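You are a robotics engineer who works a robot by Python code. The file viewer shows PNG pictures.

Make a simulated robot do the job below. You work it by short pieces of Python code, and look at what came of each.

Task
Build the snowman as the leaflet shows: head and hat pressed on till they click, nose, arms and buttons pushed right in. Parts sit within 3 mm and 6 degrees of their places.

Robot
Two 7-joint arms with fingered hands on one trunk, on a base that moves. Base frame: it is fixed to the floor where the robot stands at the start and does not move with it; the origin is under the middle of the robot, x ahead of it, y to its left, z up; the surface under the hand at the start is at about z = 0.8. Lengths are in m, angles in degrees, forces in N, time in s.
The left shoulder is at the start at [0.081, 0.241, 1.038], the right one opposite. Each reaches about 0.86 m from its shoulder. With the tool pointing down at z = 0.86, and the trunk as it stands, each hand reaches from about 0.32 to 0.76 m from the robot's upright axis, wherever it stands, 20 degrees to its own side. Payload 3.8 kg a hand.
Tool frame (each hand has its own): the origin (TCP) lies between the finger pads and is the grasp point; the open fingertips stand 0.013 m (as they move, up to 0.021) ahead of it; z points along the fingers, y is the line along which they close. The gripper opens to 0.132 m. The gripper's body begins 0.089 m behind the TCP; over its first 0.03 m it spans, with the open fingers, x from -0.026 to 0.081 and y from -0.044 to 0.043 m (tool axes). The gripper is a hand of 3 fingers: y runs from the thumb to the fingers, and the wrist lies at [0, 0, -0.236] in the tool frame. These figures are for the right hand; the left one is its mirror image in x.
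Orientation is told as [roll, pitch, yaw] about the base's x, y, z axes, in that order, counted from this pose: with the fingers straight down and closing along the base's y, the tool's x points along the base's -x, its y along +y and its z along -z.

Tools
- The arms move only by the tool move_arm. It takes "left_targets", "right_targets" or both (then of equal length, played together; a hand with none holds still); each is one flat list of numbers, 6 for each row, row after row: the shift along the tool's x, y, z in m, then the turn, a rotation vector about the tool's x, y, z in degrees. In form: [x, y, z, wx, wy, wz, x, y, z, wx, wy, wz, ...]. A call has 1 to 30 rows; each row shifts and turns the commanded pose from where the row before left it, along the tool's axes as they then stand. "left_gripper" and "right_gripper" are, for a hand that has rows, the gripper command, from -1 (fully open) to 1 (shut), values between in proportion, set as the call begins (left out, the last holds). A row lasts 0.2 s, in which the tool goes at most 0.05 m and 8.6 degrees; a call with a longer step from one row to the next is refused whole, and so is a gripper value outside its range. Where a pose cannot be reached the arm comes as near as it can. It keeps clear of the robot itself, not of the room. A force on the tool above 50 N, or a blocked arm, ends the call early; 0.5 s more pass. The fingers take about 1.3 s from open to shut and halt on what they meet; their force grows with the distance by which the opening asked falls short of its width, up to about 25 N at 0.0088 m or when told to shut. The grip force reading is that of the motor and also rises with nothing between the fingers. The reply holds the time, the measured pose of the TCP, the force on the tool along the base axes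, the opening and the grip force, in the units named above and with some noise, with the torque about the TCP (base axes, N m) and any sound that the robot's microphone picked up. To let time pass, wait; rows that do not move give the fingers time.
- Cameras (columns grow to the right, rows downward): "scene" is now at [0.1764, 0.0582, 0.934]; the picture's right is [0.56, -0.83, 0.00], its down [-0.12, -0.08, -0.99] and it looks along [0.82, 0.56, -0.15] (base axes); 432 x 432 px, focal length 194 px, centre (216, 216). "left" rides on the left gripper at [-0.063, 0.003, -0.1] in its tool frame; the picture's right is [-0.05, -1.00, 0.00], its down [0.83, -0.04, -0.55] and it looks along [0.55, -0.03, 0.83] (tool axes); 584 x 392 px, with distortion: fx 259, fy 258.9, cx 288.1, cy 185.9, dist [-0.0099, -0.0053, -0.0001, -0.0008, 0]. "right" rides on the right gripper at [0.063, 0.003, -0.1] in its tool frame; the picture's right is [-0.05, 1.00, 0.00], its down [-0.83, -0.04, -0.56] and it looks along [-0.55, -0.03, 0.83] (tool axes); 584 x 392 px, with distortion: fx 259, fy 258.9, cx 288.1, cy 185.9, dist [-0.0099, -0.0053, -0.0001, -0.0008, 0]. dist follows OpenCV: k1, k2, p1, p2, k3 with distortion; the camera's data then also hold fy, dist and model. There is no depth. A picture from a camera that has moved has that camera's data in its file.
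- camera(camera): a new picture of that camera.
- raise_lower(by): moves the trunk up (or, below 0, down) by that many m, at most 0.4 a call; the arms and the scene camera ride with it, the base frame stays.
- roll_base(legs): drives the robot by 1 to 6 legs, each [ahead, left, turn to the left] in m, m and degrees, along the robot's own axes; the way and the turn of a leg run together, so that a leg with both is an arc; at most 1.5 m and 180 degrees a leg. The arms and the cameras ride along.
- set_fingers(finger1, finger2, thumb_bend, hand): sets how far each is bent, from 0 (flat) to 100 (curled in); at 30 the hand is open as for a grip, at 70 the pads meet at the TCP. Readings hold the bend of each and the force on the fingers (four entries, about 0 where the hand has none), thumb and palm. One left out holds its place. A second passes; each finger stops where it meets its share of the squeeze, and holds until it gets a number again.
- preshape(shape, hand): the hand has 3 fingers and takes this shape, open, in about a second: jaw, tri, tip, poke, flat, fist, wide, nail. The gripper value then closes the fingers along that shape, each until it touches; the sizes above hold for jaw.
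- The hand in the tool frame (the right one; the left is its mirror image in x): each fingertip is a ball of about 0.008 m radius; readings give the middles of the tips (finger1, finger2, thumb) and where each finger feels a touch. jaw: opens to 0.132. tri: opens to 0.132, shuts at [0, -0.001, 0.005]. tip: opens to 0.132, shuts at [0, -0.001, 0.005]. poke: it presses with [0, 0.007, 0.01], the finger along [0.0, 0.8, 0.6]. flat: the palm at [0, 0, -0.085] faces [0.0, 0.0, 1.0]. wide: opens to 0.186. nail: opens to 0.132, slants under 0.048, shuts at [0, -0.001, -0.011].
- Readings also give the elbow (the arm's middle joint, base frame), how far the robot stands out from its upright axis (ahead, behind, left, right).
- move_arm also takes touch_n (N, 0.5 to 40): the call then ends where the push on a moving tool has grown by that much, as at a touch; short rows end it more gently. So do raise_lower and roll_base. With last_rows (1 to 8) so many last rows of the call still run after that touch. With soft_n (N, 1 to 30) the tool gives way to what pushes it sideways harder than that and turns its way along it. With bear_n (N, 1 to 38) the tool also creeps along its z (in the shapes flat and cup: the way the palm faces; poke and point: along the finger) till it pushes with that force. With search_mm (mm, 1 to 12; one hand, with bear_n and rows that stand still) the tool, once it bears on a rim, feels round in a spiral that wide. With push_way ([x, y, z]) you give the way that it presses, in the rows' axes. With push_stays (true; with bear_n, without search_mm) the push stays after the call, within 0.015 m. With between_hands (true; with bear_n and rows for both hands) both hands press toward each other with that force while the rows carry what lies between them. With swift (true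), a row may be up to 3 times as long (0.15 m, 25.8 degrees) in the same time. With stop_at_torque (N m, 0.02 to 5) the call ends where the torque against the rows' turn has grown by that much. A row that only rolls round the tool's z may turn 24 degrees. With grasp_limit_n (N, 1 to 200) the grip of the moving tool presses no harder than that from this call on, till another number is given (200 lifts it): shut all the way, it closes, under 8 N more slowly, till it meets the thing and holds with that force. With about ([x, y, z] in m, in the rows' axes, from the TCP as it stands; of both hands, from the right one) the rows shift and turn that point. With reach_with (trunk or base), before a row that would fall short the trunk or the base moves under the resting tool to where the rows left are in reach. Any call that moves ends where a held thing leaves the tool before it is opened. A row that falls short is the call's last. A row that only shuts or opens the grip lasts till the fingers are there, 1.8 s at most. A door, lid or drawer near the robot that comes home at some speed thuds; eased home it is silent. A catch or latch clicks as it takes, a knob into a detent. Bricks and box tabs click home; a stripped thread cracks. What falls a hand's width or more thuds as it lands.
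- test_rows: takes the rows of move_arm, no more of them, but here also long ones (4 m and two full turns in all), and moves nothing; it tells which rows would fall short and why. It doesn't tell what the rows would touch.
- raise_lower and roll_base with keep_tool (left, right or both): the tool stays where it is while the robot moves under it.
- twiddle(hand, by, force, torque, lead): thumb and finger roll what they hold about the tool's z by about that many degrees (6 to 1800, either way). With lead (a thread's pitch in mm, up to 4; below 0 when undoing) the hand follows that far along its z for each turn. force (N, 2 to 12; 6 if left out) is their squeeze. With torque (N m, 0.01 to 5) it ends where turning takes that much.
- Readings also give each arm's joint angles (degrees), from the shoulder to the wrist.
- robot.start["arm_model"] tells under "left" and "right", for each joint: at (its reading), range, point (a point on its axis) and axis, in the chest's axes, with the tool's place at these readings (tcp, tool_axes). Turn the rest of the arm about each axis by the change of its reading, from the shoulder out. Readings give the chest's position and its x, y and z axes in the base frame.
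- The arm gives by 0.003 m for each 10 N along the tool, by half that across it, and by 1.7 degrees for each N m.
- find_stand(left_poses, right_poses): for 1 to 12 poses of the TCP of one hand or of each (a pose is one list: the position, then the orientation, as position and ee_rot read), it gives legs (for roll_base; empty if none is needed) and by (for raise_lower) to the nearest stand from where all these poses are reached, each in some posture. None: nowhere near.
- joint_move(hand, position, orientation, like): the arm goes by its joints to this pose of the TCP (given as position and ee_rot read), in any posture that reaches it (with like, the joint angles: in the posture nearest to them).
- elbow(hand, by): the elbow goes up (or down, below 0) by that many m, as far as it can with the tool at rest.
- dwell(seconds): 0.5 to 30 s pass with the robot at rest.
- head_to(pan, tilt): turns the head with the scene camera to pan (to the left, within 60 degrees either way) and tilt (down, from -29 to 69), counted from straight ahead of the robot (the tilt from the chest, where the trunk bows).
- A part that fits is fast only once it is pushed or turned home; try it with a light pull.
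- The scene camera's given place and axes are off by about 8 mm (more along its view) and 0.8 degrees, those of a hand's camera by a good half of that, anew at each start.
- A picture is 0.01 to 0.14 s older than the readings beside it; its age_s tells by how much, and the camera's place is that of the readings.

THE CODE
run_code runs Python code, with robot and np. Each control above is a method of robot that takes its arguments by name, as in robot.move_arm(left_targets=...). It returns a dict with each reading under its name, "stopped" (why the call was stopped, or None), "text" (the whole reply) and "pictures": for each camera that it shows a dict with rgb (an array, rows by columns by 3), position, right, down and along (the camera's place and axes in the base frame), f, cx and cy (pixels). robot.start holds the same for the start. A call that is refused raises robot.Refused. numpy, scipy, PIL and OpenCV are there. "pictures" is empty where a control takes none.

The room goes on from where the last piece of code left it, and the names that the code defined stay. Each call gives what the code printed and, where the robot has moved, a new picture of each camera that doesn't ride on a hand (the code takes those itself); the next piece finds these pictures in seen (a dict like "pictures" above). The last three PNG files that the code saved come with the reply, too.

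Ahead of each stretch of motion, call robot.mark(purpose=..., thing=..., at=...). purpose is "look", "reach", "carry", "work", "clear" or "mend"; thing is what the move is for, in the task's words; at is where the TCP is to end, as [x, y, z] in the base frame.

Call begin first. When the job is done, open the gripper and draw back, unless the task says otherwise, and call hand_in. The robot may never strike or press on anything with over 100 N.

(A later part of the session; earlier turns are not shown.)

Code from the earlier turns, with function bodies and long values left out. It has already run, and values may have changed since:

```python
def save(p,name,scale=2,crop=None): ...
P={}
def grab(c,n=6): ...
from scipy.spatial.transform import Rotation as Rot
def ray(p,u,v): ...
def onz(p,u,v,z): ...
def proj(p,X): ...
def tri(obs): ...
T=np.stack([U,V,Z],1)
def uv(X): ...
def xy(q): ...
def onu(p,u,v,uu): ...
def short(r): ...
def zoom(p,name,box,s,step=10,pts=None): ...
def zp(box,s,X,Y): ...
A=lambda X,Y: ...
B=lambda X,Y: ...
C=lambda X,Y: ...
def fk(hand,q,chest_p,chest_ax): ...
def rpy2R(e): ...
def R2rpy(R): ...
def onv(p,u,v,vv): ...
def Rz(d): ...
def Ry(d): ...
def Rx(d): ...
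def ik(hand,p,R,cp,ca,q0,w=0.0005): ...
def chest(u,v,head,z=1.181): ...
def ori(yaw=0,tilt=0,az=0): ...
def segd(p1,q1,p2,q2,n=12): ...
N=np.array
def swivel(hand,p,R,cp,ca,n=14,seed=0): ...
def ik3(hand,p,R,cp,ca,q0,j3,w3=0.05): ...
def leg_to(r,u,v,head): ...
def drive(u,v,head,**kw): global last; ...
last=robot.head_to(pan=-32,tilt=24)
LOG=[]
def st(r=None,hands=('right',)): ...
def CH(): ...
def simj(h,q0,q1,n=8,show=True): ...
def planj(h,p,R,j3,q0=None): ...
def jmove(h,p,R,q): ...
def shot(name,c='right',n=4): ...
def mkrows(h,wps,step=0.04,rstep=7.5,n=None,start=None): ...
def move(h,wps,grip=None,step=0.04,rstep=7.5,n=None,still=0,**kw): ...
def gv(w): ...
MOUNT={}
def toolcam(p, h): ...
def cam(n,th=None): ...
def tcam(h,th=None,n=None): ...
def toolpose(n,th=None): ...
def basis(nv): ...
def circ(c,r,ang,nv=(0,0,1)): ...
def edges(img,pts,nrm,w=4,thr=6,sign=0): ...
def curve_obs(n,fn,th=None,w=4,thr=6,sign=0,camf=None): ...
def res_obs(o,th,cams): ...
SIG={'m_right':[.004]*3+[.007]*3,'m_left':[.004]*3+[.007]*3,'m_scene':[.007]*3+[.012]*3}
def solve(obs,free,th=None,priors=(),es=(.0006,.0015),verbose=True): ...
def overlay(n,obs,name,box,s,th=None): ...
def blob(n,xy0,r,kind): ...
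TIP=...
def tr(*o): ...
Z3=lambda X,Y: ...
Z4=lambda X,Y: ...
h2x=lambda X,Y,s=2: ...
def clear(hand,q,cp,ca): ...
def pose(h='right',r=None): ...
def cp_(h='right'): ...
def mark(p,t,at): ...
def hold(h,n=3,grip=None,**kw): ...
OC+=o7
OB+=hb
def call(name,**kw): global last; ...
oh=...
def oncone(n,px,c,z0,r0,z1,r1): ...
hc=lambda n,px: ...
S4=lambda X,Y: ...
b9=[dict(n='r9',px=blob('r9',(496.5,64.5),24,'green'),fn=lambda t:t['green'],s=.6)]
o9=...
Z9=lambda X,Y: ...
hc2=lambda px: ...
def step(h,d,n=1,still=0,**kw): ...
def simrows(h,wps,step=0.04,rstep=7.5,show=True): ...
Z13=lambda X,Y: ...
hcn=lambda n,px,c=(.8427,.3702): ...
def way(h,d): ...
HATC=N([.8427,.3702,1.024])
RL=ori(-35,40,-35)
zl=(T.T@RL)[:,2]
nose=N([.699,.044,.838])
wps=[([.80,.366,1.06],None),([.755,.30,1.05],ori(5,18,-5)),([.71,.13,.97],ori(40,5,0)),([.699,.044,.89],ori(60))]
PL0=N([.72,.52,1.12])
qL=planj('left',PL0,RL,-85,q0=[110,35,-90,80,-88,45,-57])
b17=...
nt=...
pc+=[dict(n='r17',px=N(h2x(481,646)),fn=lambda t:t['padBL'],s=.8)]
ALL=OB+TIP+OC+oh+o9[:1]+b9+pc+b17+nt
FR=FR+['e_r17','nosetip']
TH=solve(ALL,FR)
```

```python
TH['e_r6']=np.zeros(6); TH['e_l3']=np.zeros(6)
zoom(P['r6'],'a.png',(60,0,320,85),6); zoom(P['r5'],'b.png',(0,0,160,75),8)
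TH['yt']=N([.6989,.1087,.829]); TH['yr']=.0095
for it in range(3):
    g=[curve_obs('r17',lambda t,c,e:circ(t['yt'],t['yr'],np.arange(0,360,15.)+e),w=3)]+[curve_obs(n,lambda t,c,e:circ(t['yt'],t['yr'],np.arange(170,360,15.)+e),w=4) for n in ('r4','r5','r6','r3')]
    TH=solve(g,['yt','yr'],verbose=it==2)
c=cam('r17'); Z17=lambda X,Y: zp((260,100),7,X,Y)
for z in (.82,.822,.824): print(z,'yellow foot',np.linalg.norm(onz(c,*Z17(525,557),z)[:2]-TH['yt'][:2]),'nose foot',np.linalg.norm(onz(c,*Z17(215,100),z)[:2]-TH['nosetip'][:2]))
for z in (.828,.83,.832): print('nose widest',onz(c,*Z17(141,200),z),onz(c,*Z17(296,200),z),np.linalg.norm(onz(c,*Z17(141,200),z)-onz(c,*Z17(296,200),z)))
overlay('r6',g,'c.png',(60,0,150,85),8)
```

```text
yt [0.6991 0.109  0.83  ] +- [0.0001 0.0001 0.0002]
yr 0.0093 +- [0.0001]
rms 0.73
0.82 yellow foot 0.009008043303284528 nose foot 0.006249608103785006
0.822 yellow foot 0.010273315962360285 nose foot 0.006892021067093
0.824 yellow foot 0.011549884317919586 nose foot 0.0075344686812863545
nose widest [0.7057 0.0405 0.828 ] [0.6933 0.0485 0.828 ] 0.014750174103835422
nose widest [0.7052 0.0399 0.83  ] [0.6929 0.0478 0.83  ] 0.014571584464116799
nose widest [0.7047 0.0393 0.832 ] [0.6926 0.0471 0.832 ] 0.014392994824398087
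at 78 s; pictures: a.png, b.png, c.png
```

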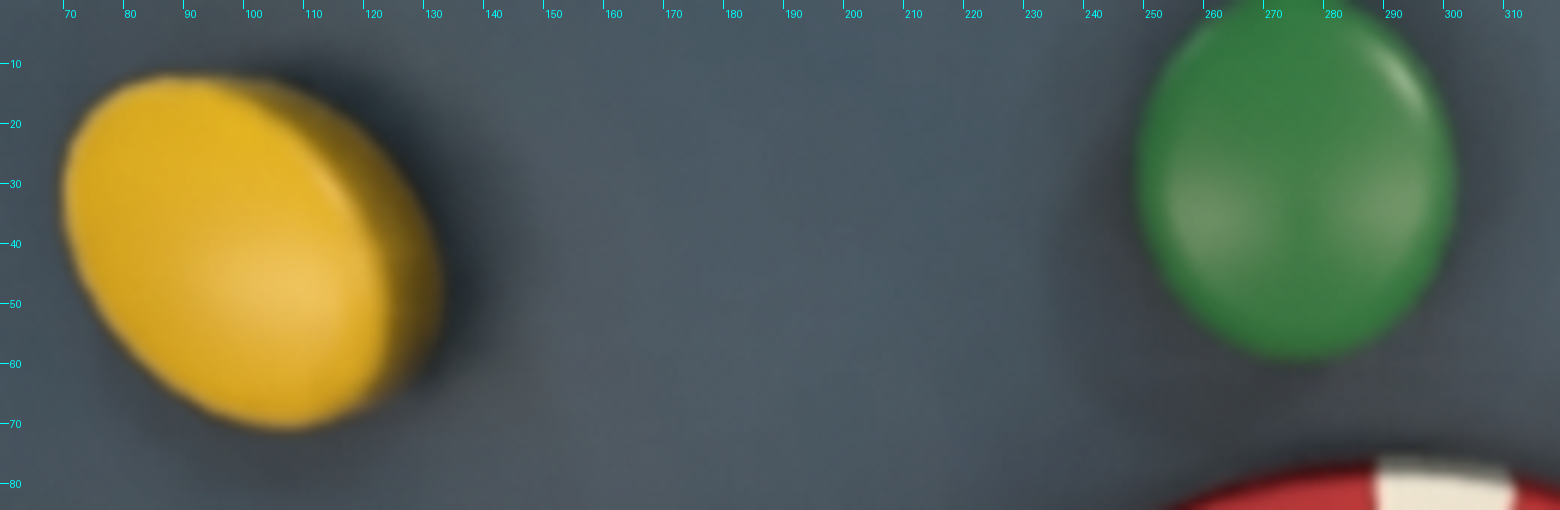

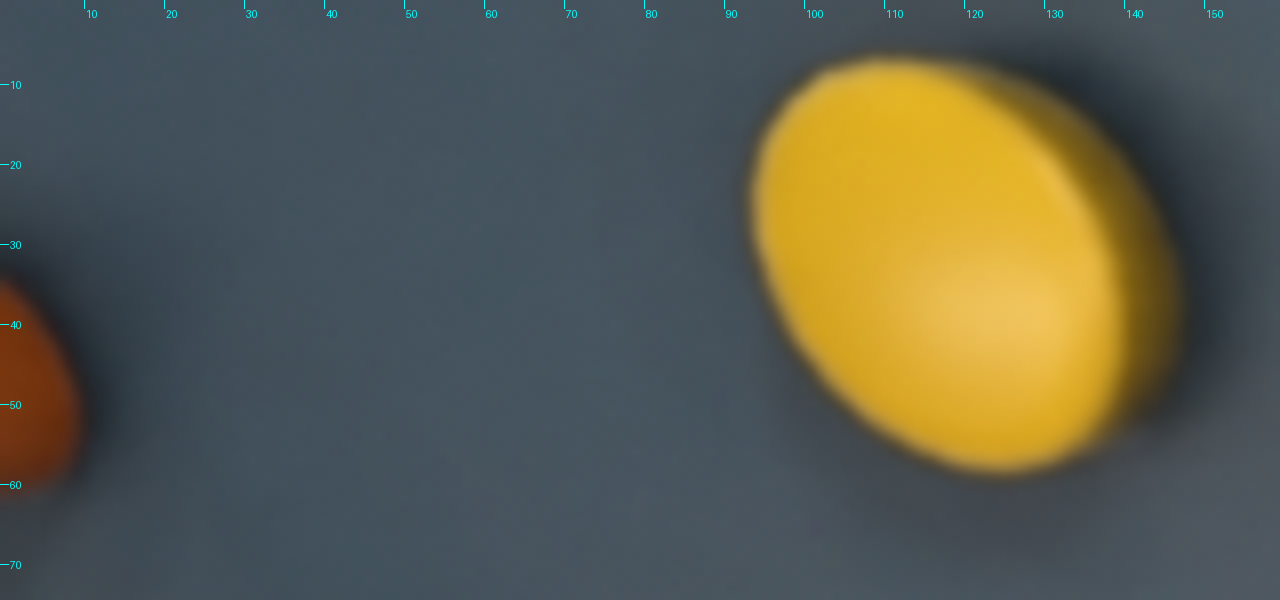

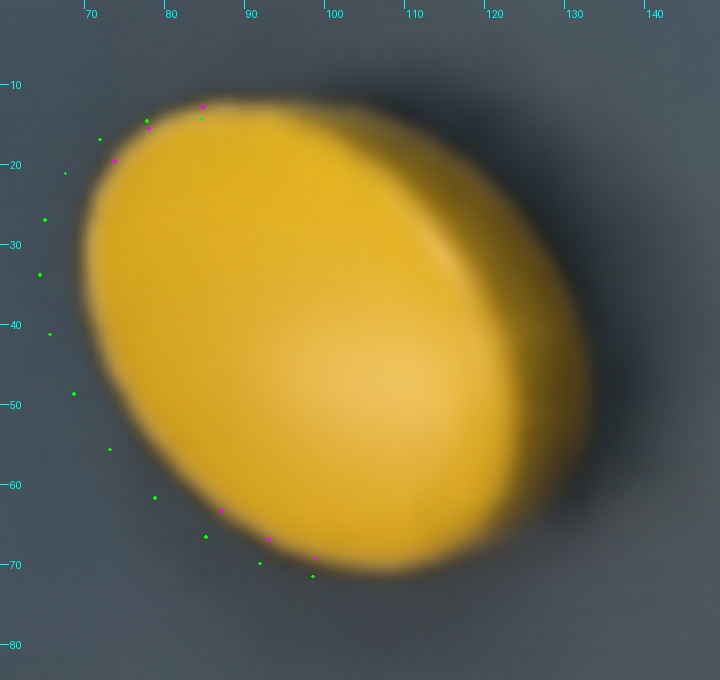

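```python
mark('reach','the nose',[.6992,.0437,.835])
call('preshape',shape='tip',hand='right'); st()
save(shot('r18'),'a.png',2)
```

```text
t 79.3 base [0.2096 0.4439] 12.2 chest z 1.1832 stops 1
right tcp [0.6996 0.0434 0.8919] z [-0.003 -0.005 -1.   ] y [-0.865  0.502  0.   ] F [ 0.2  0.5 -0.3] Tq [ 0.01  0.01 -0.01]
   q [90.6, 94.8, -107.7, 97.2, 103.2, -60.9, -122.9] elbow [ 0.454 -0.048  1.267] clr 0.073 leafTop
   w 0.1281 gf 0.1 tip bend [30.0, 31.0, 32.0] ff [0.0, 0.0, 0.0, 0.1, 0.0, 0.0] tips [[0.0125, 0.0737, 0.0054], [-0.0123, 0.0726, 0.0055], [0.0, -0.0752, 0.0035]]
at 79 s; pictures: scene, a.png
```

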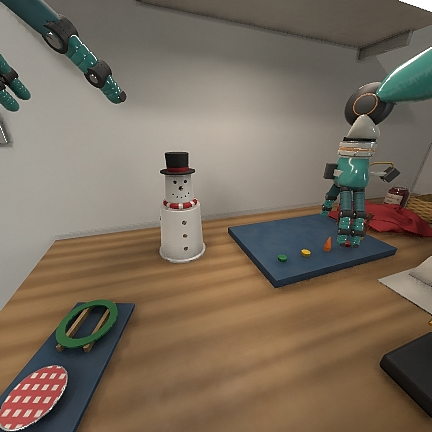

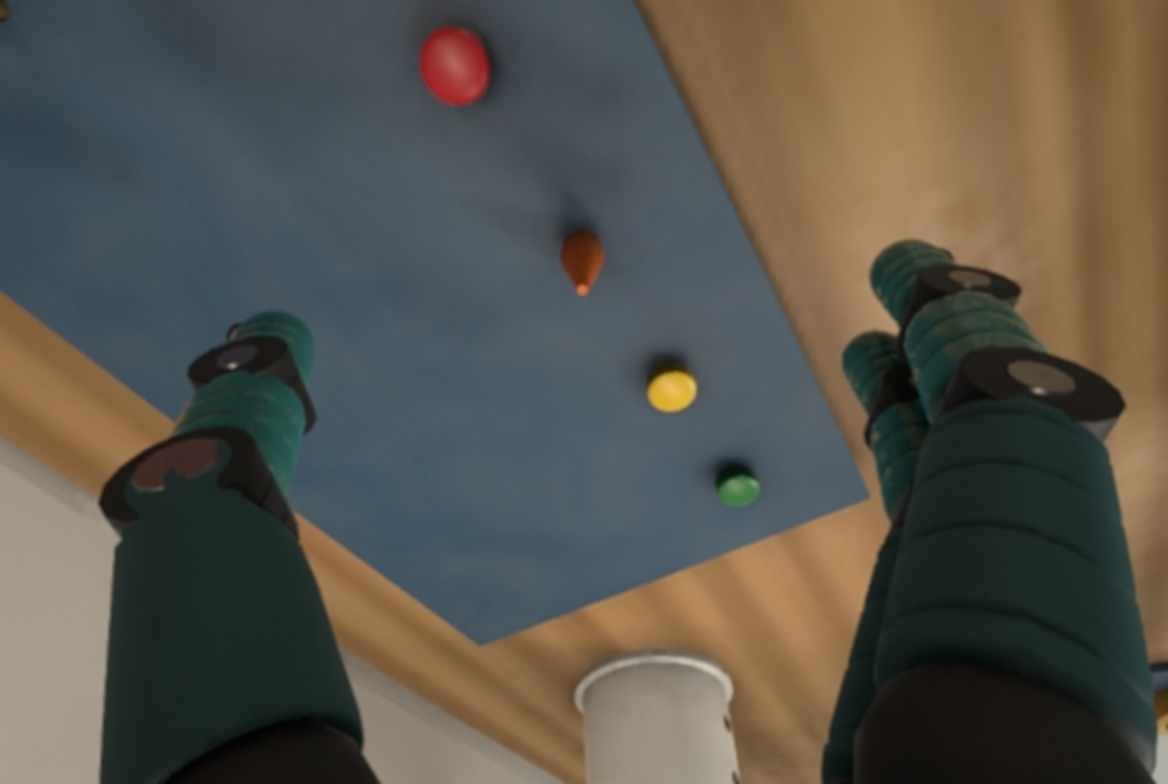

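```python
def move2(wl,wr,gl=None,gr=None,step=0.03,n=None,**kw):
    n=n or max(len(mkrows('left',wl,step)),len(mkrows('right',wr,step)))
    a=mkrows('left',wl,step,n=n); b=mkrows('right',wr,step,n=n); assert len(a)==len(b)
    k=dict(left_targets=[float(x) for x in a.ravel()],right_targets=[float(x) for x in b.ravel()])
    if gl is not None:k['left_gripper']=float(gl)
    if gr is not None:k['right_gripper']=float(gr)
    return call('move_arm',**k,**kw)
# snowman's place from the last picture of the hat
TH['e_r16']=np.zeros(6)
print([oncone('r16',h2x(*p),(.8427,.3702),.937,.0322,.998,.0281) for p in [(567,80),(566,33)]])
mark('reach','the hat, to steady the snowman',HATC)
move2([(HATC-zl*.085+[-.01,.02,0],RL),(HATC-zl*.045,RL)],[([.6992,.0437,.87],ori(60))],gl=gv(.085),gr=gv(.032),step=0.022)
st(hands=('left','right')); cp_('left'); cp_()
save(shot('l4','left'),'a.png',2); save(shot('r19'),'b.png',2)
```

```text
[(np.float64(178.5), np.float64(0.9702)), (np.float64(178.0), np.float64(0.95))]
t 81.6 base [0.2097 0.4439] 12.2 chest z 1.1829 stops 1
left tcp [0.8207 0.385  1.0566] z [ 0.525 -0.368 -0.767] y [ 0.573  0.82  -0.001] F [-0.9 -0.8  0.8] Tq [ 0.01 -0.01  0.03]
   q [108.4, 19.8, -83.8, 66.4, -93.3, 48.1, -62.1] elbow [0.504 0.701 1.259] clr 0.087 shelf
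   w 0.0835 gf 0.1 jaw bend [44.0, 44.0, 45.0] ff [0.0, 0.0, 0.0, 0.0, 0.0, 0.0] tips [[-0.0123, 0.0496, 0.0046], [0.0115, 0.0498, 0.0046], [0.0, -0.0513, 0.0038]]
right tcp [0.6987 0.0483 0.8704] z [ 0.001  0.005 -1.   ] y [-0.865  0.502  0.002] F [-0.2 -0.  -1. ] Tq [ 0.    0.03 -0.04]
   q [88.2, 93.5, -108.0, 97.3, 102.5, -57.7, -121.9] elbow [ 0.457 -0.049  1.26 ] clr 0.059 leafTop
   w 0.0313 gf 0.0 tip bend [61.0, 61.0, 60.0] ff [0.0, 0.0, 0.0, 0.1, 0.0, 0.0] tips [[0.0119, 0.0238, 0.0054], [-0.0118, 0.0227, 0.0051], [0.0002, -0.0254, 0.0047]]
left by camera [0.82   0.3853 1.0599] z [ 0.5253 -0.3677 -0.7674] y [ 0.5731  0.8195 -0.0004]
right by camera [0.696 0.046 0.872] z [ 0.0006  0.0048 -1.    ] y [-0.8658  0.5003  0.0019]
at 82 s; pictures: scene, a.png, b.png
```

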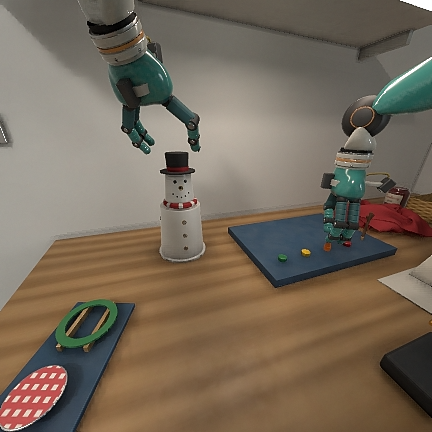

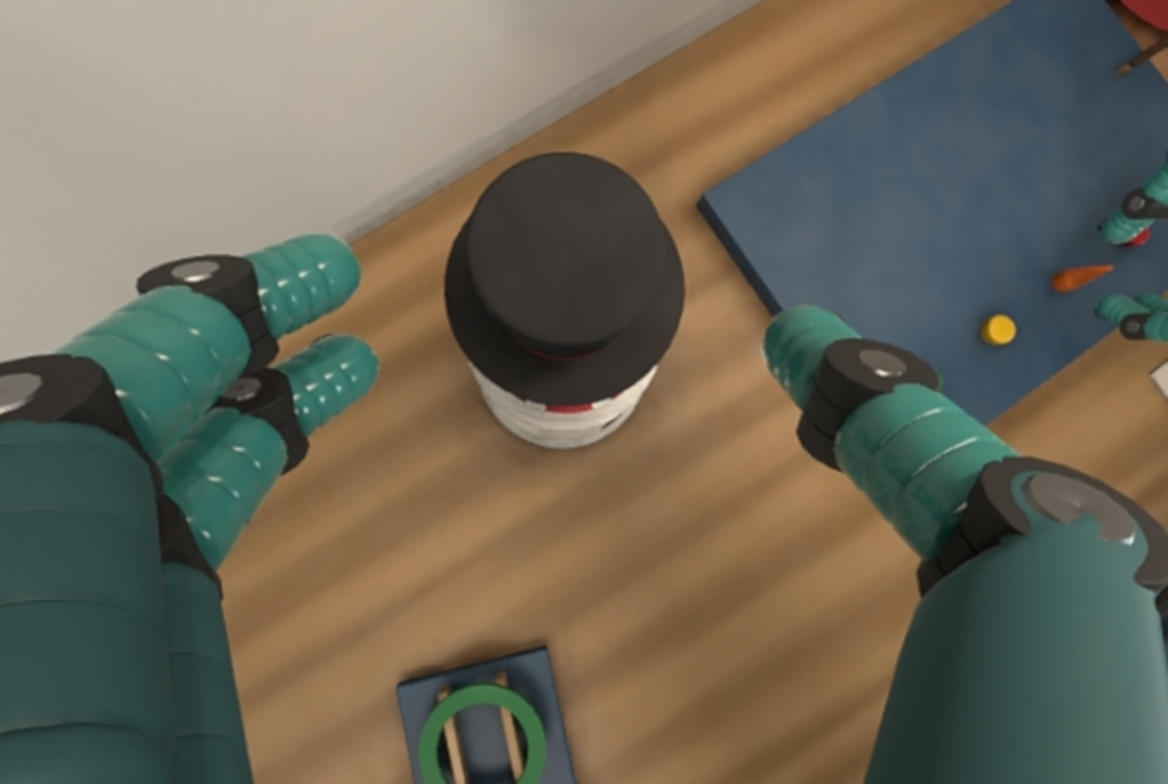

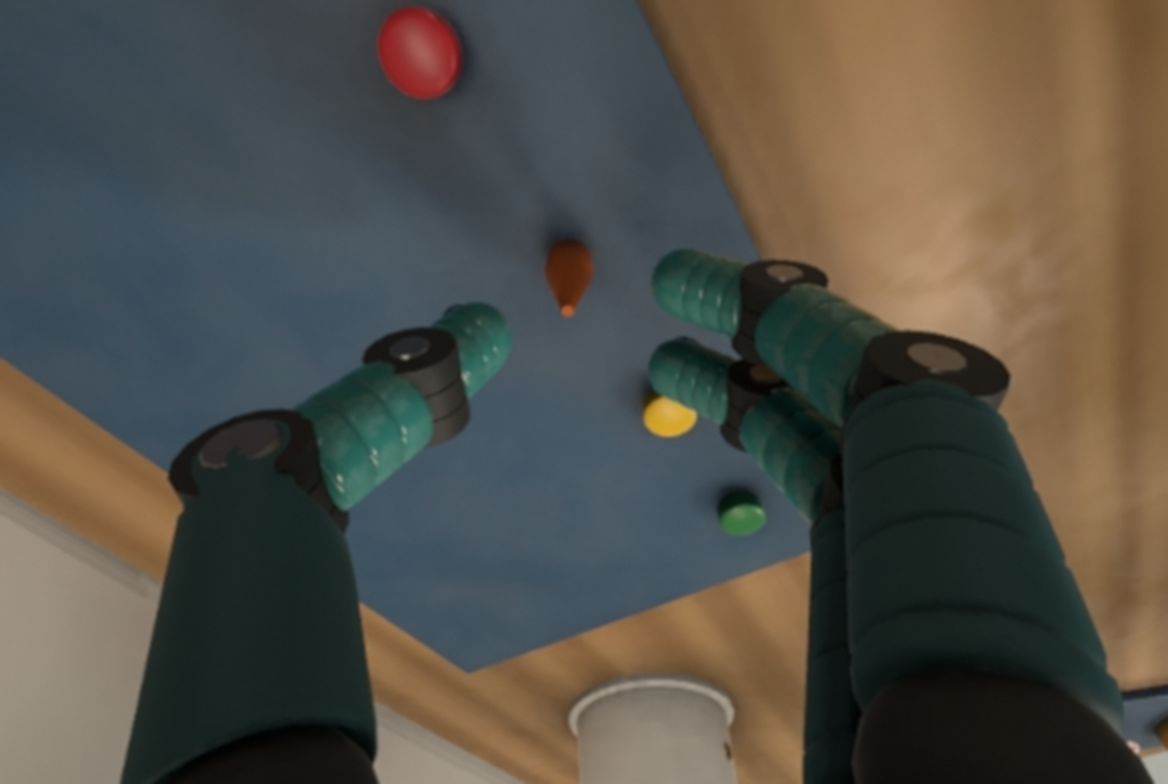

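```python
TH['e_r19']=np.zeros(6); TH['e_l4']=np.zeros(6)
o=[dict(n='r19',px=blob('r19',(210,26),28,'red'),fn=lambda t:t['red'],s=.8),dict(n='r19',px=blob('r19',(370.5,256.5),16,'green'),fn=lambda t:t['green'],s=.8),
   dict(n='r19',px=N([283.6,155.2]),fn=lambda t:t['nosetip'],s=.6),dict(n='r19',px=N(h2x(470,672)),fn=lambda t:t['padBL'],s=.8)]
TH=solve(o,['e_r19'],es=(.003,.002)); print(toolpose('r19')[0])
# left camera: mount from the fingertips and known points
ol=[dict(n='l3',px=N(p),fn=lambda t,k=k:t[k],s=.8) for k,p in [('green',(462.6,98.6)),('yellow',(492.3,79.2)),('red',(546.4,42.7)),('nosetip',(536,50.2)),('padBL',h2x(746,55))]]
ol+=[dict(n='l4',px=N(p),fn=lambda t,k=k:t[k],s=.8) for k,p in [('yellow',h2x(999,330)),('nosetip',h2x(1110,268)),('padBL',h2x(703,194))]]
zoom(P['l4'],'a.png',(110,105,210,220),8,pts=proj(tcam('left'),N([[-.012,.0497,.0047],[.012,.0497,.0047]]))); zoom(P['l4'],'b.png',(370,140,460,220),8,pts=proj(tcam('left'),N([[0,-.0513,.0042]])))
```

```text
e_r19 [ 0.001   0.0008 -0.0014  0.0004 -0.0005 -0.0006] +- [0.0004 0.0004 0.0006 0.0018 0.0019 0.0016]
rms 0.35
[0.697  0.0468 0.8705]
at 82 s; pictures: a.png, b.png
```

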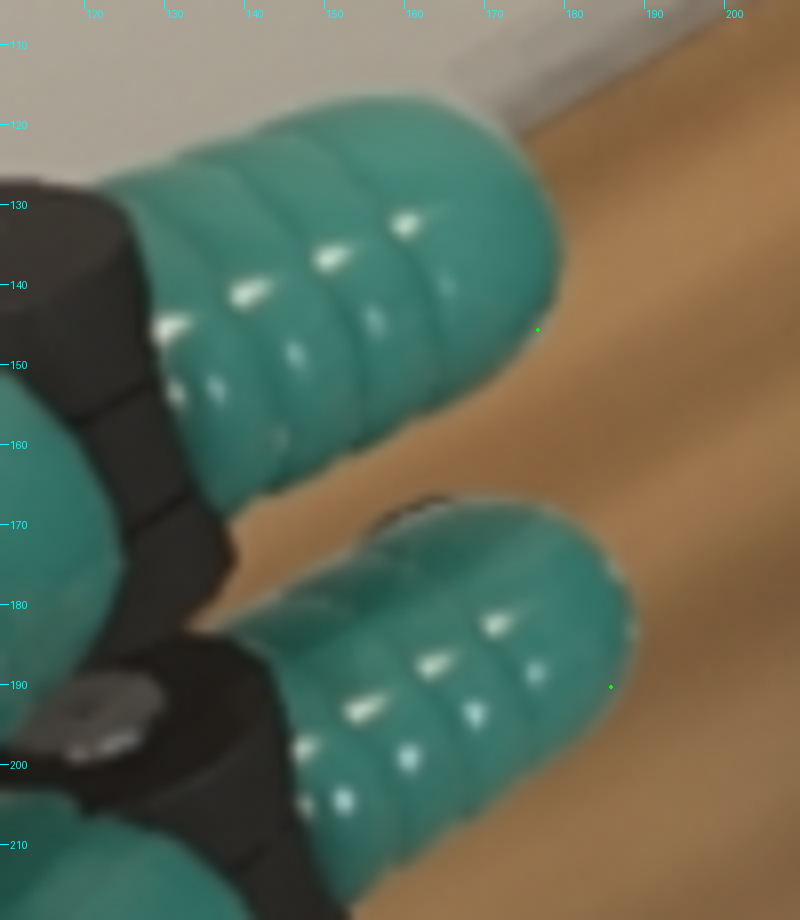

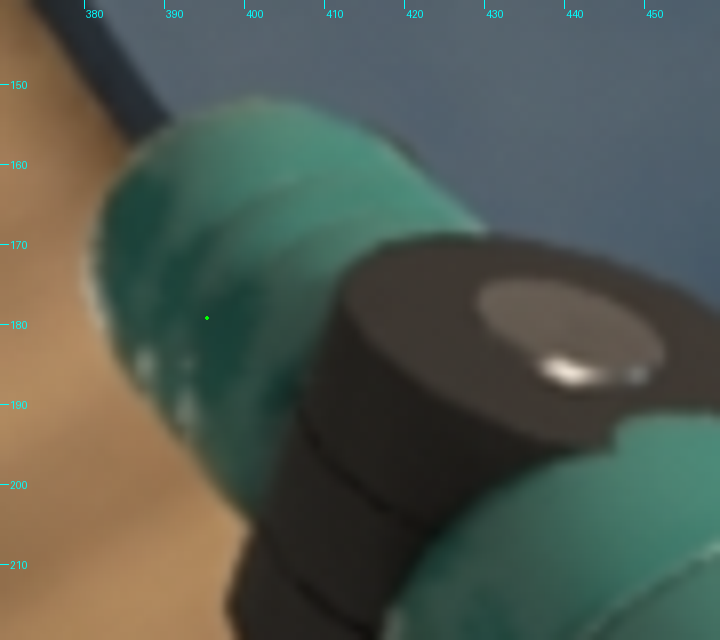

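```python
TIPL=[dict(n='l4',px=N([[159,136.5],[171,184],[401.5,172.5]]),fn=lambda t:N([[-.012,.0497,.0047],[.012,.0497,.0047],[0,-.0513,.0045]]),s=1.2,camf=lambda t:tcam('left',t))]
SIG['m_left']=[.004,.004,.008]+[.007]*3
TH['ht']=N([.8427,.3702]); 
TH=solve(ol+TIPL,['m_left','e_l3','e_l4'],es=(.001,.002))
for it in range(3):
    g=[curve_obs('l4',lambda t,c,e:circ([*t['ht'],1.038],.0245,np.arange(-110,41,8.)+e),w=7-2*it,thr=4),curve_obs('l4',lambda t,c,e:circ([*t['ht'],1.001],.038,np.arange(60,231,8.)+e),w=7-2*it,thr=4)]
    TH=solve(g,['ht'],verbose=it==2)
print(toolpose('l4')[0]); overlay('l4',g+ol,'a.png',(200,60,380,240),4)
```

```text
m_left [ 0.0024  0.002   0.0114 -0.004  -0.0023  0.0054] +- [0.0005 0.0006 0.0007 0.0035 0.0027 0.0027]
e_l3 [-0.0002 -0.0001  0.0002 -0.      0.     -0.001 ] +- [0.0009 0.0009 0.0009 0.0017 0.0018 0.0018]
e_l4 [-0.0002 -0.0001 -0.0004  0.0003  0.0002  0.0002] +- [0.0008 0.0009 0.0009 0.0017 0.0018 0.0018]
rms 0.51
ht [0.8445 0.3693] +- [0.0001 0.0001]
rms 1.73
[0.8199 0.3852 1.0595]
at 82 s; pictures: a.png
```

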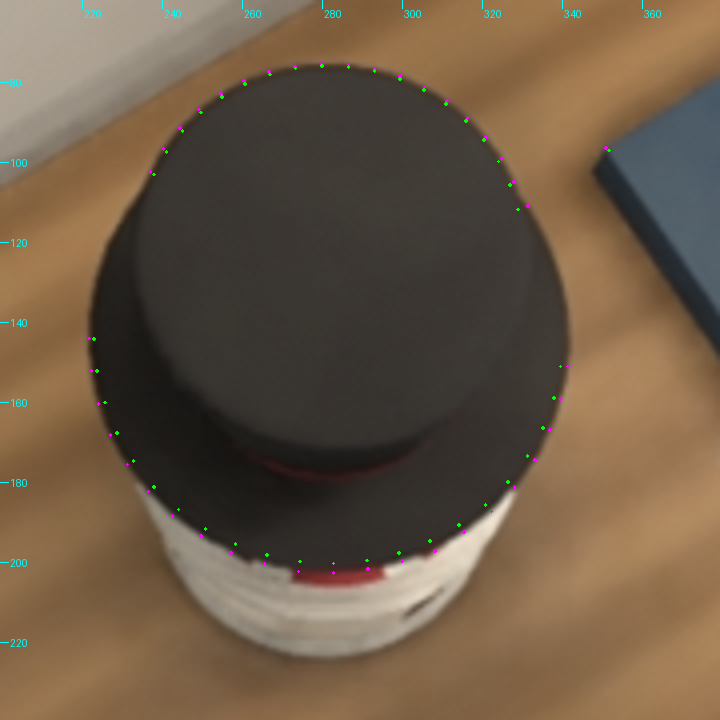

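```python
FIX={}
def campose(h):
    p=robot.camera(camera=h)['pictures'][h]; Rc=np.stack([p['right'],p['down'],p['along']],1); Rt=Rot.from_matrix(Rc@MOUNT[h][1].T).as_matrix()
    return p['position']-Rt@MOUNT[h][0],Rt
def pose(h='right',r=None):
    if r is not None: return N(r[h+'_position']),rpy2R(r[h+'_ee_rot'])
    p,R=campose(h)
    if h in FIX and FIX[h][0]==len(LOG): return xy(FIX[h][1]),R
    return .6*p+.4*N(last[h+'_position']),R
def fix(n): FIX[P[n]['cam']]=(len(LOG),toolpose(n)[0])
def cp_(h='right'):
    p,R=pose(h); R=T.T@R; print(h,'pose',uv(p),'z',R[:,2].round(4),'y',R[:,1].round(4)); return uv(p),R
fix('r19')
HATC=N([.8435,.3698,1.024])
move2([(HATC-zl*.02,RL),(HATC-zl*.005,RL)],[([.6992,.0437,.855],ori(60)),([.6992,.0437,.8355],ori(60))],gl=gv(.07),gr=gv(.026),step=0.008)
st(hands=('left','right')); cp_('left'); print(HATC-zl*.005); cp_()
save(shot('l5','left'),'a.png',2); save(shot('r20'),'b.png',2)
```

```text
t 83.1 base [0.2096 0.4439] 12.2 chest z 1.1829 stops 1
left tcp [0.8406 0.3727 1.0251] z [ 0.526 -0.367 -0.767] y [0.572 0.82  0.   ] F [-0.2 -0.4  0.6] Tq [-0.02 -0.05 -0.03]
   q [105.7, 14.0, -84.1, 57.5, -93.0, 46.1, -66.6] elbow [0.51  0.675 1.232] clr 0.104 shelf
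   w 0.0694 gf 0.1 jaw bend [49.0, 49.0, 49.0] ff [0.1, 0.0, 0.0, 0.0, 0.0, 0.0] tips [[-0.0117, 0.0421, 0.0049], [0.0123, 0.0425, 0.0056], [-0.0002, -0.0447, 0.0047]]
right tcp [0.7    0.0416 0.835 ] z [-0.001 -0.002 -1.   ] y [-0.866  0.5   -0.   ] F [ 0.7 -0.1  0.6] Tq [-0.02  0.02 -0.01]
   q [83.8, 90.2, -108.5, 94.4, 101.9, -53.3, -122.3] elbow [ 0.471 -0.044  1.244] clr 0.039 leafTop
   w 0.0262 gf 0.1 tip bend [62.0, 63.0, 62.0] ff [0.0, 0.1, 0.0, 0.1, 0.1, 0.0] tips [[0.0118, 0.0208, 0.0048], [-0.0126, 0.0198, 0.005], [0.0005, -0.0216, 0.0038]]
left pose [0.8392 0.3731 1.0254] z [ 0.5252 -0.3678 -0.7674] y [ 0.5721  0.8202 -0.0015]
[0.8409 0.3716 1.0278]
right pose [0.6987 0.0416 0.8354] z [-0.0022 -0.0039 -1.    ] y [-0.8662  0.4996 -0.0001]
at 83 s; pictures: scene, a.png, b.png
```

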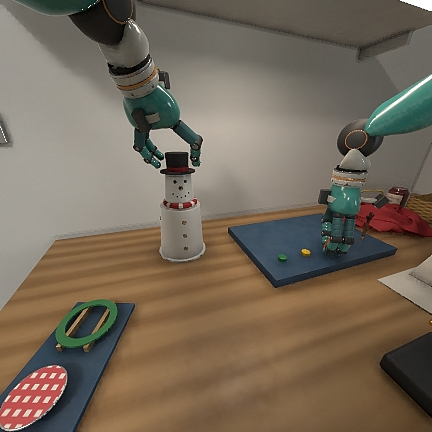

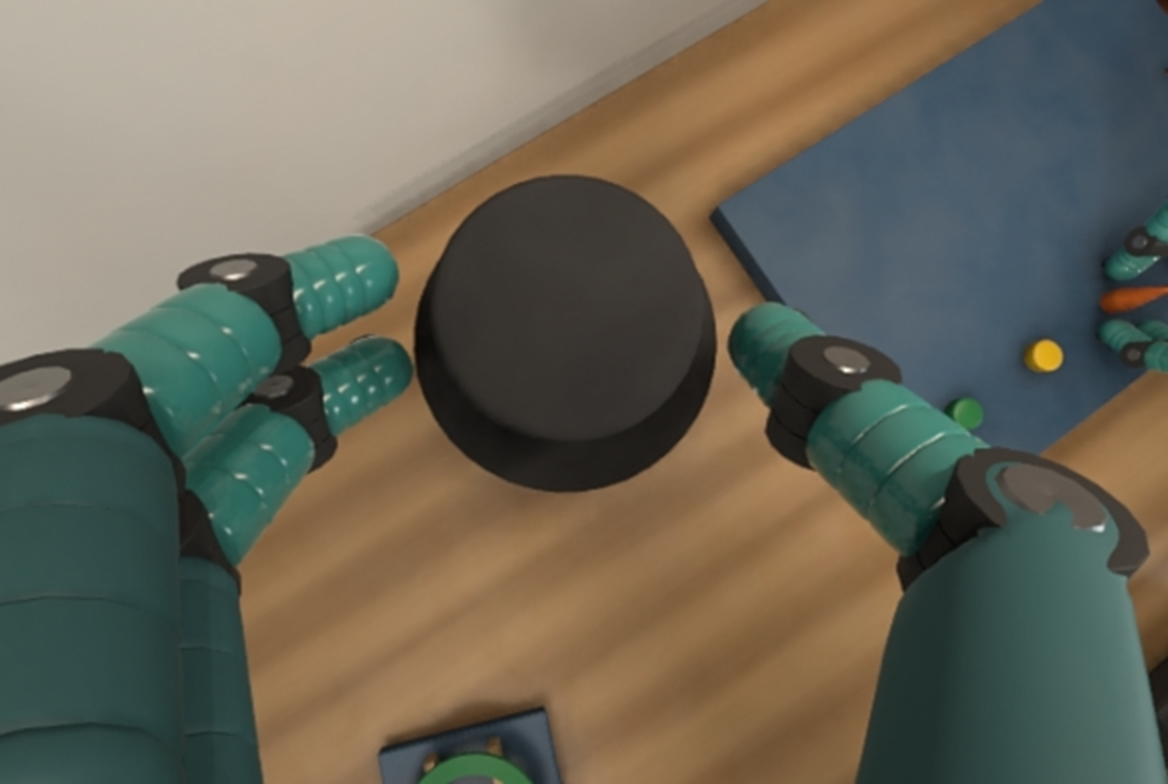

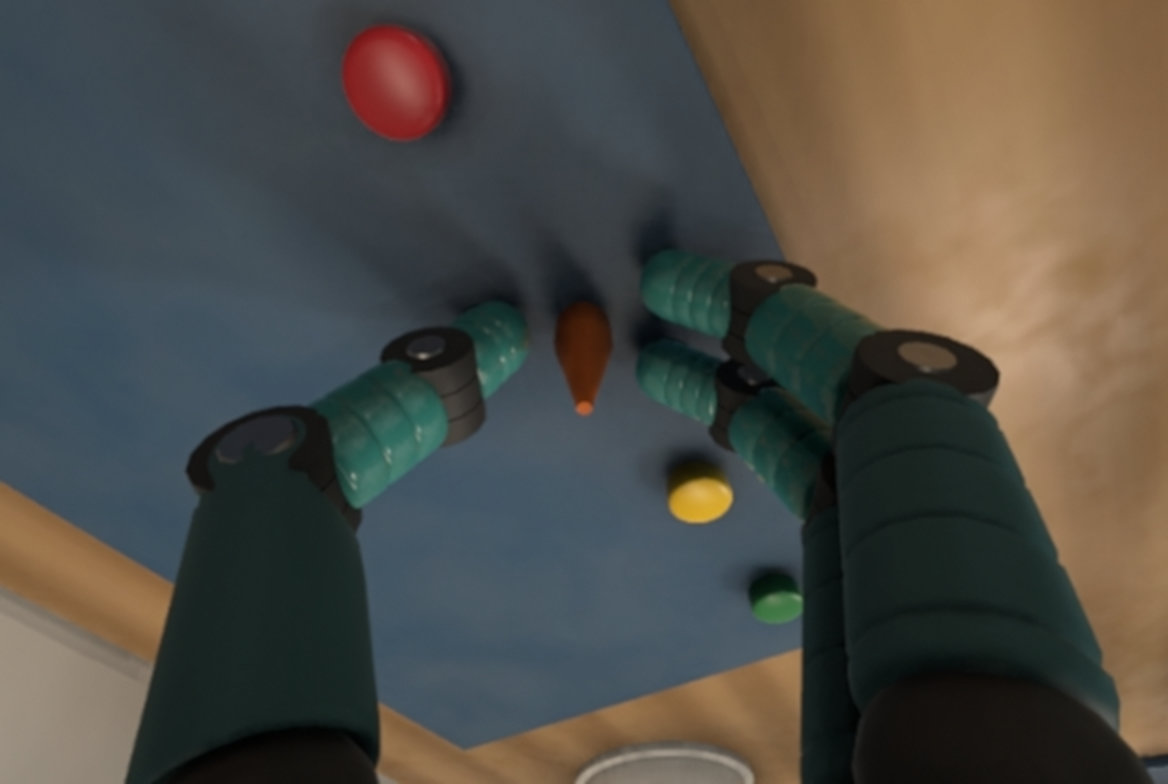

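```python
TH['e_r20']=np.zeros(6); TH['e_l5']=np.zeros(6)
o=[dict(n='r20',px=blob('r20',(198,41),35,'red'),fn=lambda t:t['red'],s=1.2),dict(n='r20',px=N([291.7,203.7]),fn=lambda t:t['nosetip'],s=.6),dict(n='r20',px=N(h2x(467,748)),fn=lambda t:t['padBL'],s=.8),
   curve_obs('r20',lambda t,c,e:circ(t['yt'],t['yr'],np.arange(0,360,20.)+e),w=5)]
TH=solve(o,['e_r20'],es=(.003,.002)); pr,Rr=toolpose('r20'); print('right',pr,'nose in tool',Rr.T@(N([.6992,.0437,.83])-pr))
TH['ht3']=N([.8435,.3698,1.038])
for it in range(3):
    g=[curve_obs('l5',lambda t,c,e:circ(t['ht3'],.0247,np.arange(-110,41,8.)+e),w=8-2*it,thr=4),curve_obs('l5',lambda t,c,e:circ(t['ht3']-[0,0,.037],.038,np.arange(50,241,8.)+e),w=8-2*it,thr=4)]
    TH=solve(g,['ht3'],verbose=it==2)
pl,Rl=toolpose('l5'); print('left',pl,'grip point minus tips',TH['ht3']-[0,0,.014]-(pl+Rl[:,2]*.005))
```

```text
e_r20 [ 0.0003  0.0002 -0.0007  0.0004 -0.0009 -0.0011] +- [0.0003 0.0003 0.0004 0.0018 0.0018 0.0016]
rms 0.37
right [0.6982 0.0418 0.8349] nose in tool [-0.0022  0.0001  0.0049]
ht3 [0.8428 0.3702 1.0393] +- [0.0001 0.0001 0.0002]
rms 0.33
left [0.8383 0.3734 1.0256] grip point minus tips [ 0.0018 -0.0013  0.0036]
at 83 s; pictures: none, as the robot has not moved
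```

```python
mark('work','the hat, to steady the snowman',HATC)
step('left',[.0018,-.0013,.002],n=1,still=2,grip=1,grasp_limit_n=22)
if last['left_grip_force']<15: hold('left',1,grip=1)
st(hands=('left',))
mark('reach','the nose',[.6992,.0437,.835])
r=shot('r21'); TH['e_r21']=np.zeros(6); print('nose tip px',blob('r21',(291.7,203.7),6,'yellow'))
step('right',[.001,.0019,0],n=1,still=2,grip=1,grasp_limit_n=7)
if last['right_grip_force']<5: hold('right',1,grip=1)
st(); cp_(); save(shot('r22'),'b.png',2)
```

```text
[ move_arm ] left_mean force : [0.07, 0.07, 0.4]
   [ move_arm ] left_touch : [[-0.0113, 0.0236, 0.0049], None, [-0.0002, -0.024, 0.0031]]
   [ move_arm ] right_mean force : [0.18, -0.16, -0.17]
   [ move_arm ] left_mean force : [0.3, -0.3, 0.46]
   [ move_arm ] left_touch : [[-0.0105, 0.0232, 0.0039], [0.01, 0.0235, 0.0051], [0.0001, -0.024, 0.0026]]
   [ move_arm ] right_mean force : [-0.09, 0.02, 0.04]
t 84.9 base [0.2097 0.4439] 12.2 chest z 1.1829 stops 1
left tcp [0.8424 0.3714 1.0258] z [ 0.527 -0.366 -0.767] y [0.571 0.821 0.   ] F [-0.2 -0.8 -0.8] Tq [-0.01  0.    0.  ]
   q [105.8, 13.4, -83.8, 56.2, -92.6, 46.3, -67.3] elbow [0.51  0.67  1.232] clr 0.103 shelf
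   w 0.0422 gf 21.4 jaw bend [58.0, 58.0, 57.0] ff [9.7, 10.2, 0.0, 0.1, 19.7, 0.0] tips [[-0.0117, 0.0281, 0.0047], [0.0121, 0.0283, 0.0054], [-0.0001, -0.0299, 0.0036]]
nose tip px [291.5597 201.4174]
   [ move_arm ] left_mean force : [-0.39, -0.28, -0.02]
   [ move_arm ] left_touch : [[-0.0099, 0.0224, 0.0043], [0.0105, 0.0226, 0.0047], [0.0, -0.0227, 0.0027]]
   [ move_arm ] right_mean force : [0.04, -0.17, 0.36]
   [ move_arm ] right_touch : [[0.0066, 0.0053, 0.0062], [-0.0064, 0.0065, 0.0046], [-0.0009, -0.0064, 0.0048]]
   [ move_arm ] left_mean force : [-1.08, -0.03, 0.21]
   [ move_arm ] left_touch : [[-0.0104, 0.023, 0.0042], [0.0114, 0.0232, 0.0051], [-0.0003, -0.0242, 0.0026]]
   [ move_arm ] right_mean force : [0.84, -0.11, -0.1]
   [ move_arm ] right_touch : [[0.0058, 0.0053, 0.0038], [-0.0059, 0.0064, 0.0052], [0.0002, -0.005, 0.0041]]
t 86.7 base [0.2097 0.4439] 12.2 chest z 1.1829 stops 1
right tcp [0.7008 0.0441 0.8342] z [-0.001 -0.002 -1.   ] y [-0.866  0.5   -0.   ] F [ 1.6 -0.6  0. ] Tq [-0.   -0.01 -0.01]
   q [83.9, 90.0, -108.4, 94.4, 101.8, -53.4, -122.0] elbow [ 0.475 -0.041  1.246] clr 0.039 leafTop
   w 0.0065 gf 4.9 tip bend [70.0, 69.0, 67.0] ff [2.0, 1.8, 0.0, 0.1, 4.3, 0.1] tips [[0.0116, 0.0077, 0.0048], [-0.0118, 0.0088, 0.005], [0.0, -0.0117, 0.0041]]
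right pose [0.7008 0.0432 0.835 ] z [-0.0012 -0.0015 -1.    ] y [-0.8659  0.5002  0.0003]
at 87 s; pictures: scene, b.png
```

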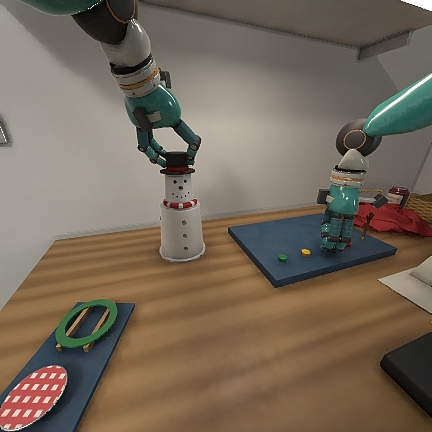

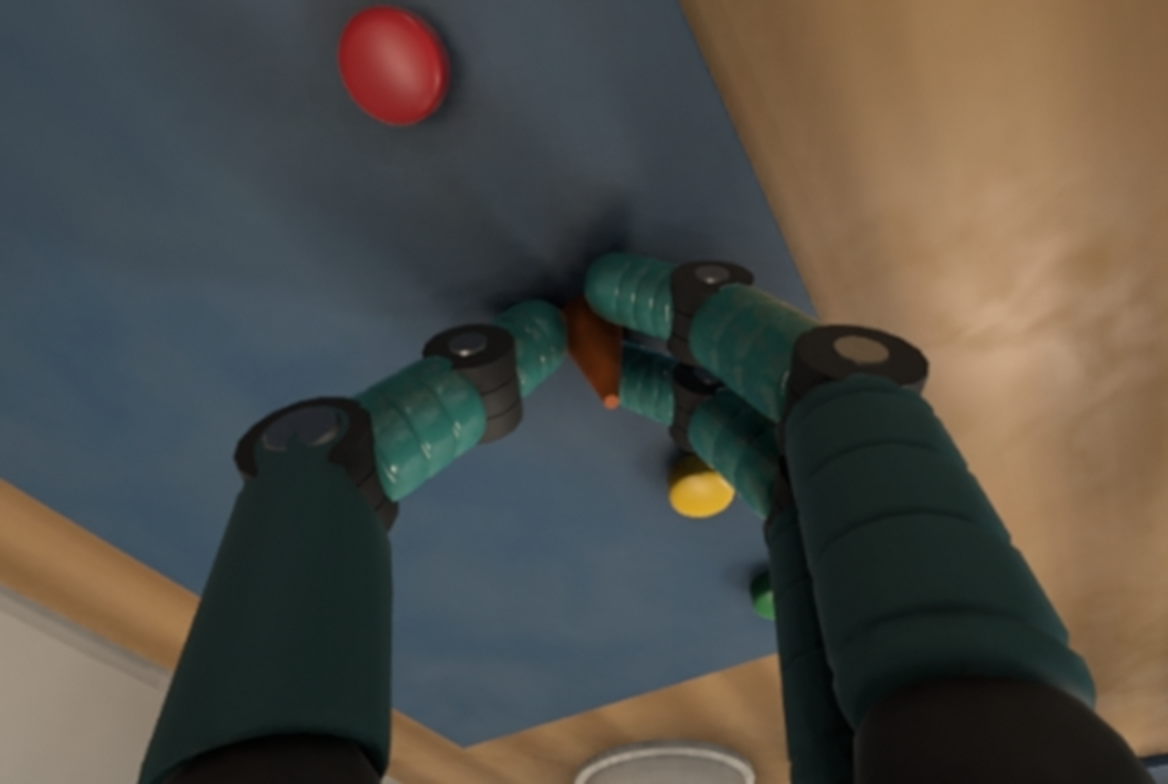

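```python
mark('carry','the nose',[.80,.37,.968])
p,R=cp_(); y=R[:,1]
move('right',[(p-y*.0015+[0,0,.001],None),(p-y*.0015+[0,0,.010],None),(p-y*.0015+[0,0,.028],None)],step=0.005); st(); cp_()
zoom(shot('r23'),'b.png',(230,100,370,230),7); zoom(shot('l6','left'),'a.png',(484,70,584,200),7); zoom(shot('s15','scene'),'c.png',(300,200,370,270),10)
```

```text
right pose [0.7008 0.0432 0.835 ] z [-0.0012 -0.0015 -1.    ] y [-0.8659  0.5002  0.0003]
   [ move_arm ] left_touch : [[-0.0101, 0.0227, 0.0043], [0.0105, 0.0226, 0.005], [-0.0001, -0.0245, 0.0029]]
   [ move_arm ] right_touch : [[0.0056, 0.0065, 0.0051], [-0.0073, 0.0059, 0.005], [0.0, -0.0041, 0.0043]]
t 88.3 base [0.2096 0.4439] 12.2 chest z 1.1829 stops 1
right tcp [0.7028 0.0443 0.8622] z [-0.001 -0.002 -1.   ] y [-0.866  0.5   -0.   ] F [-0.8 -0.3  0. ] Tq [-0.    0.02 -0.02]
   q [86.1, 92.2, -106.6, 95.6, 102.3, -57.4, -122.3] elbow [ 0.466 -0.048  1.253] clr 0.054 leafTop
   w 0.0056 gf 5.3 tip bend [70.0, 69.0, 68.0] ff [3.2, 3.2, 0.1, 0.1, 4.8, 0.0] tips [[0.0116, 0.0077, 0.0048], [-0.0118, 0.0088, 0.005], [0.0, -0.0117, 0.0041]]
right pose [0.7014 0.0446 0.8624] z [-0.0025 -0.0052 -1.    ] y [-0.866   0.5    -0.0004]
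at 88 s; pictures: scene, b.png, a.png, c.png
```

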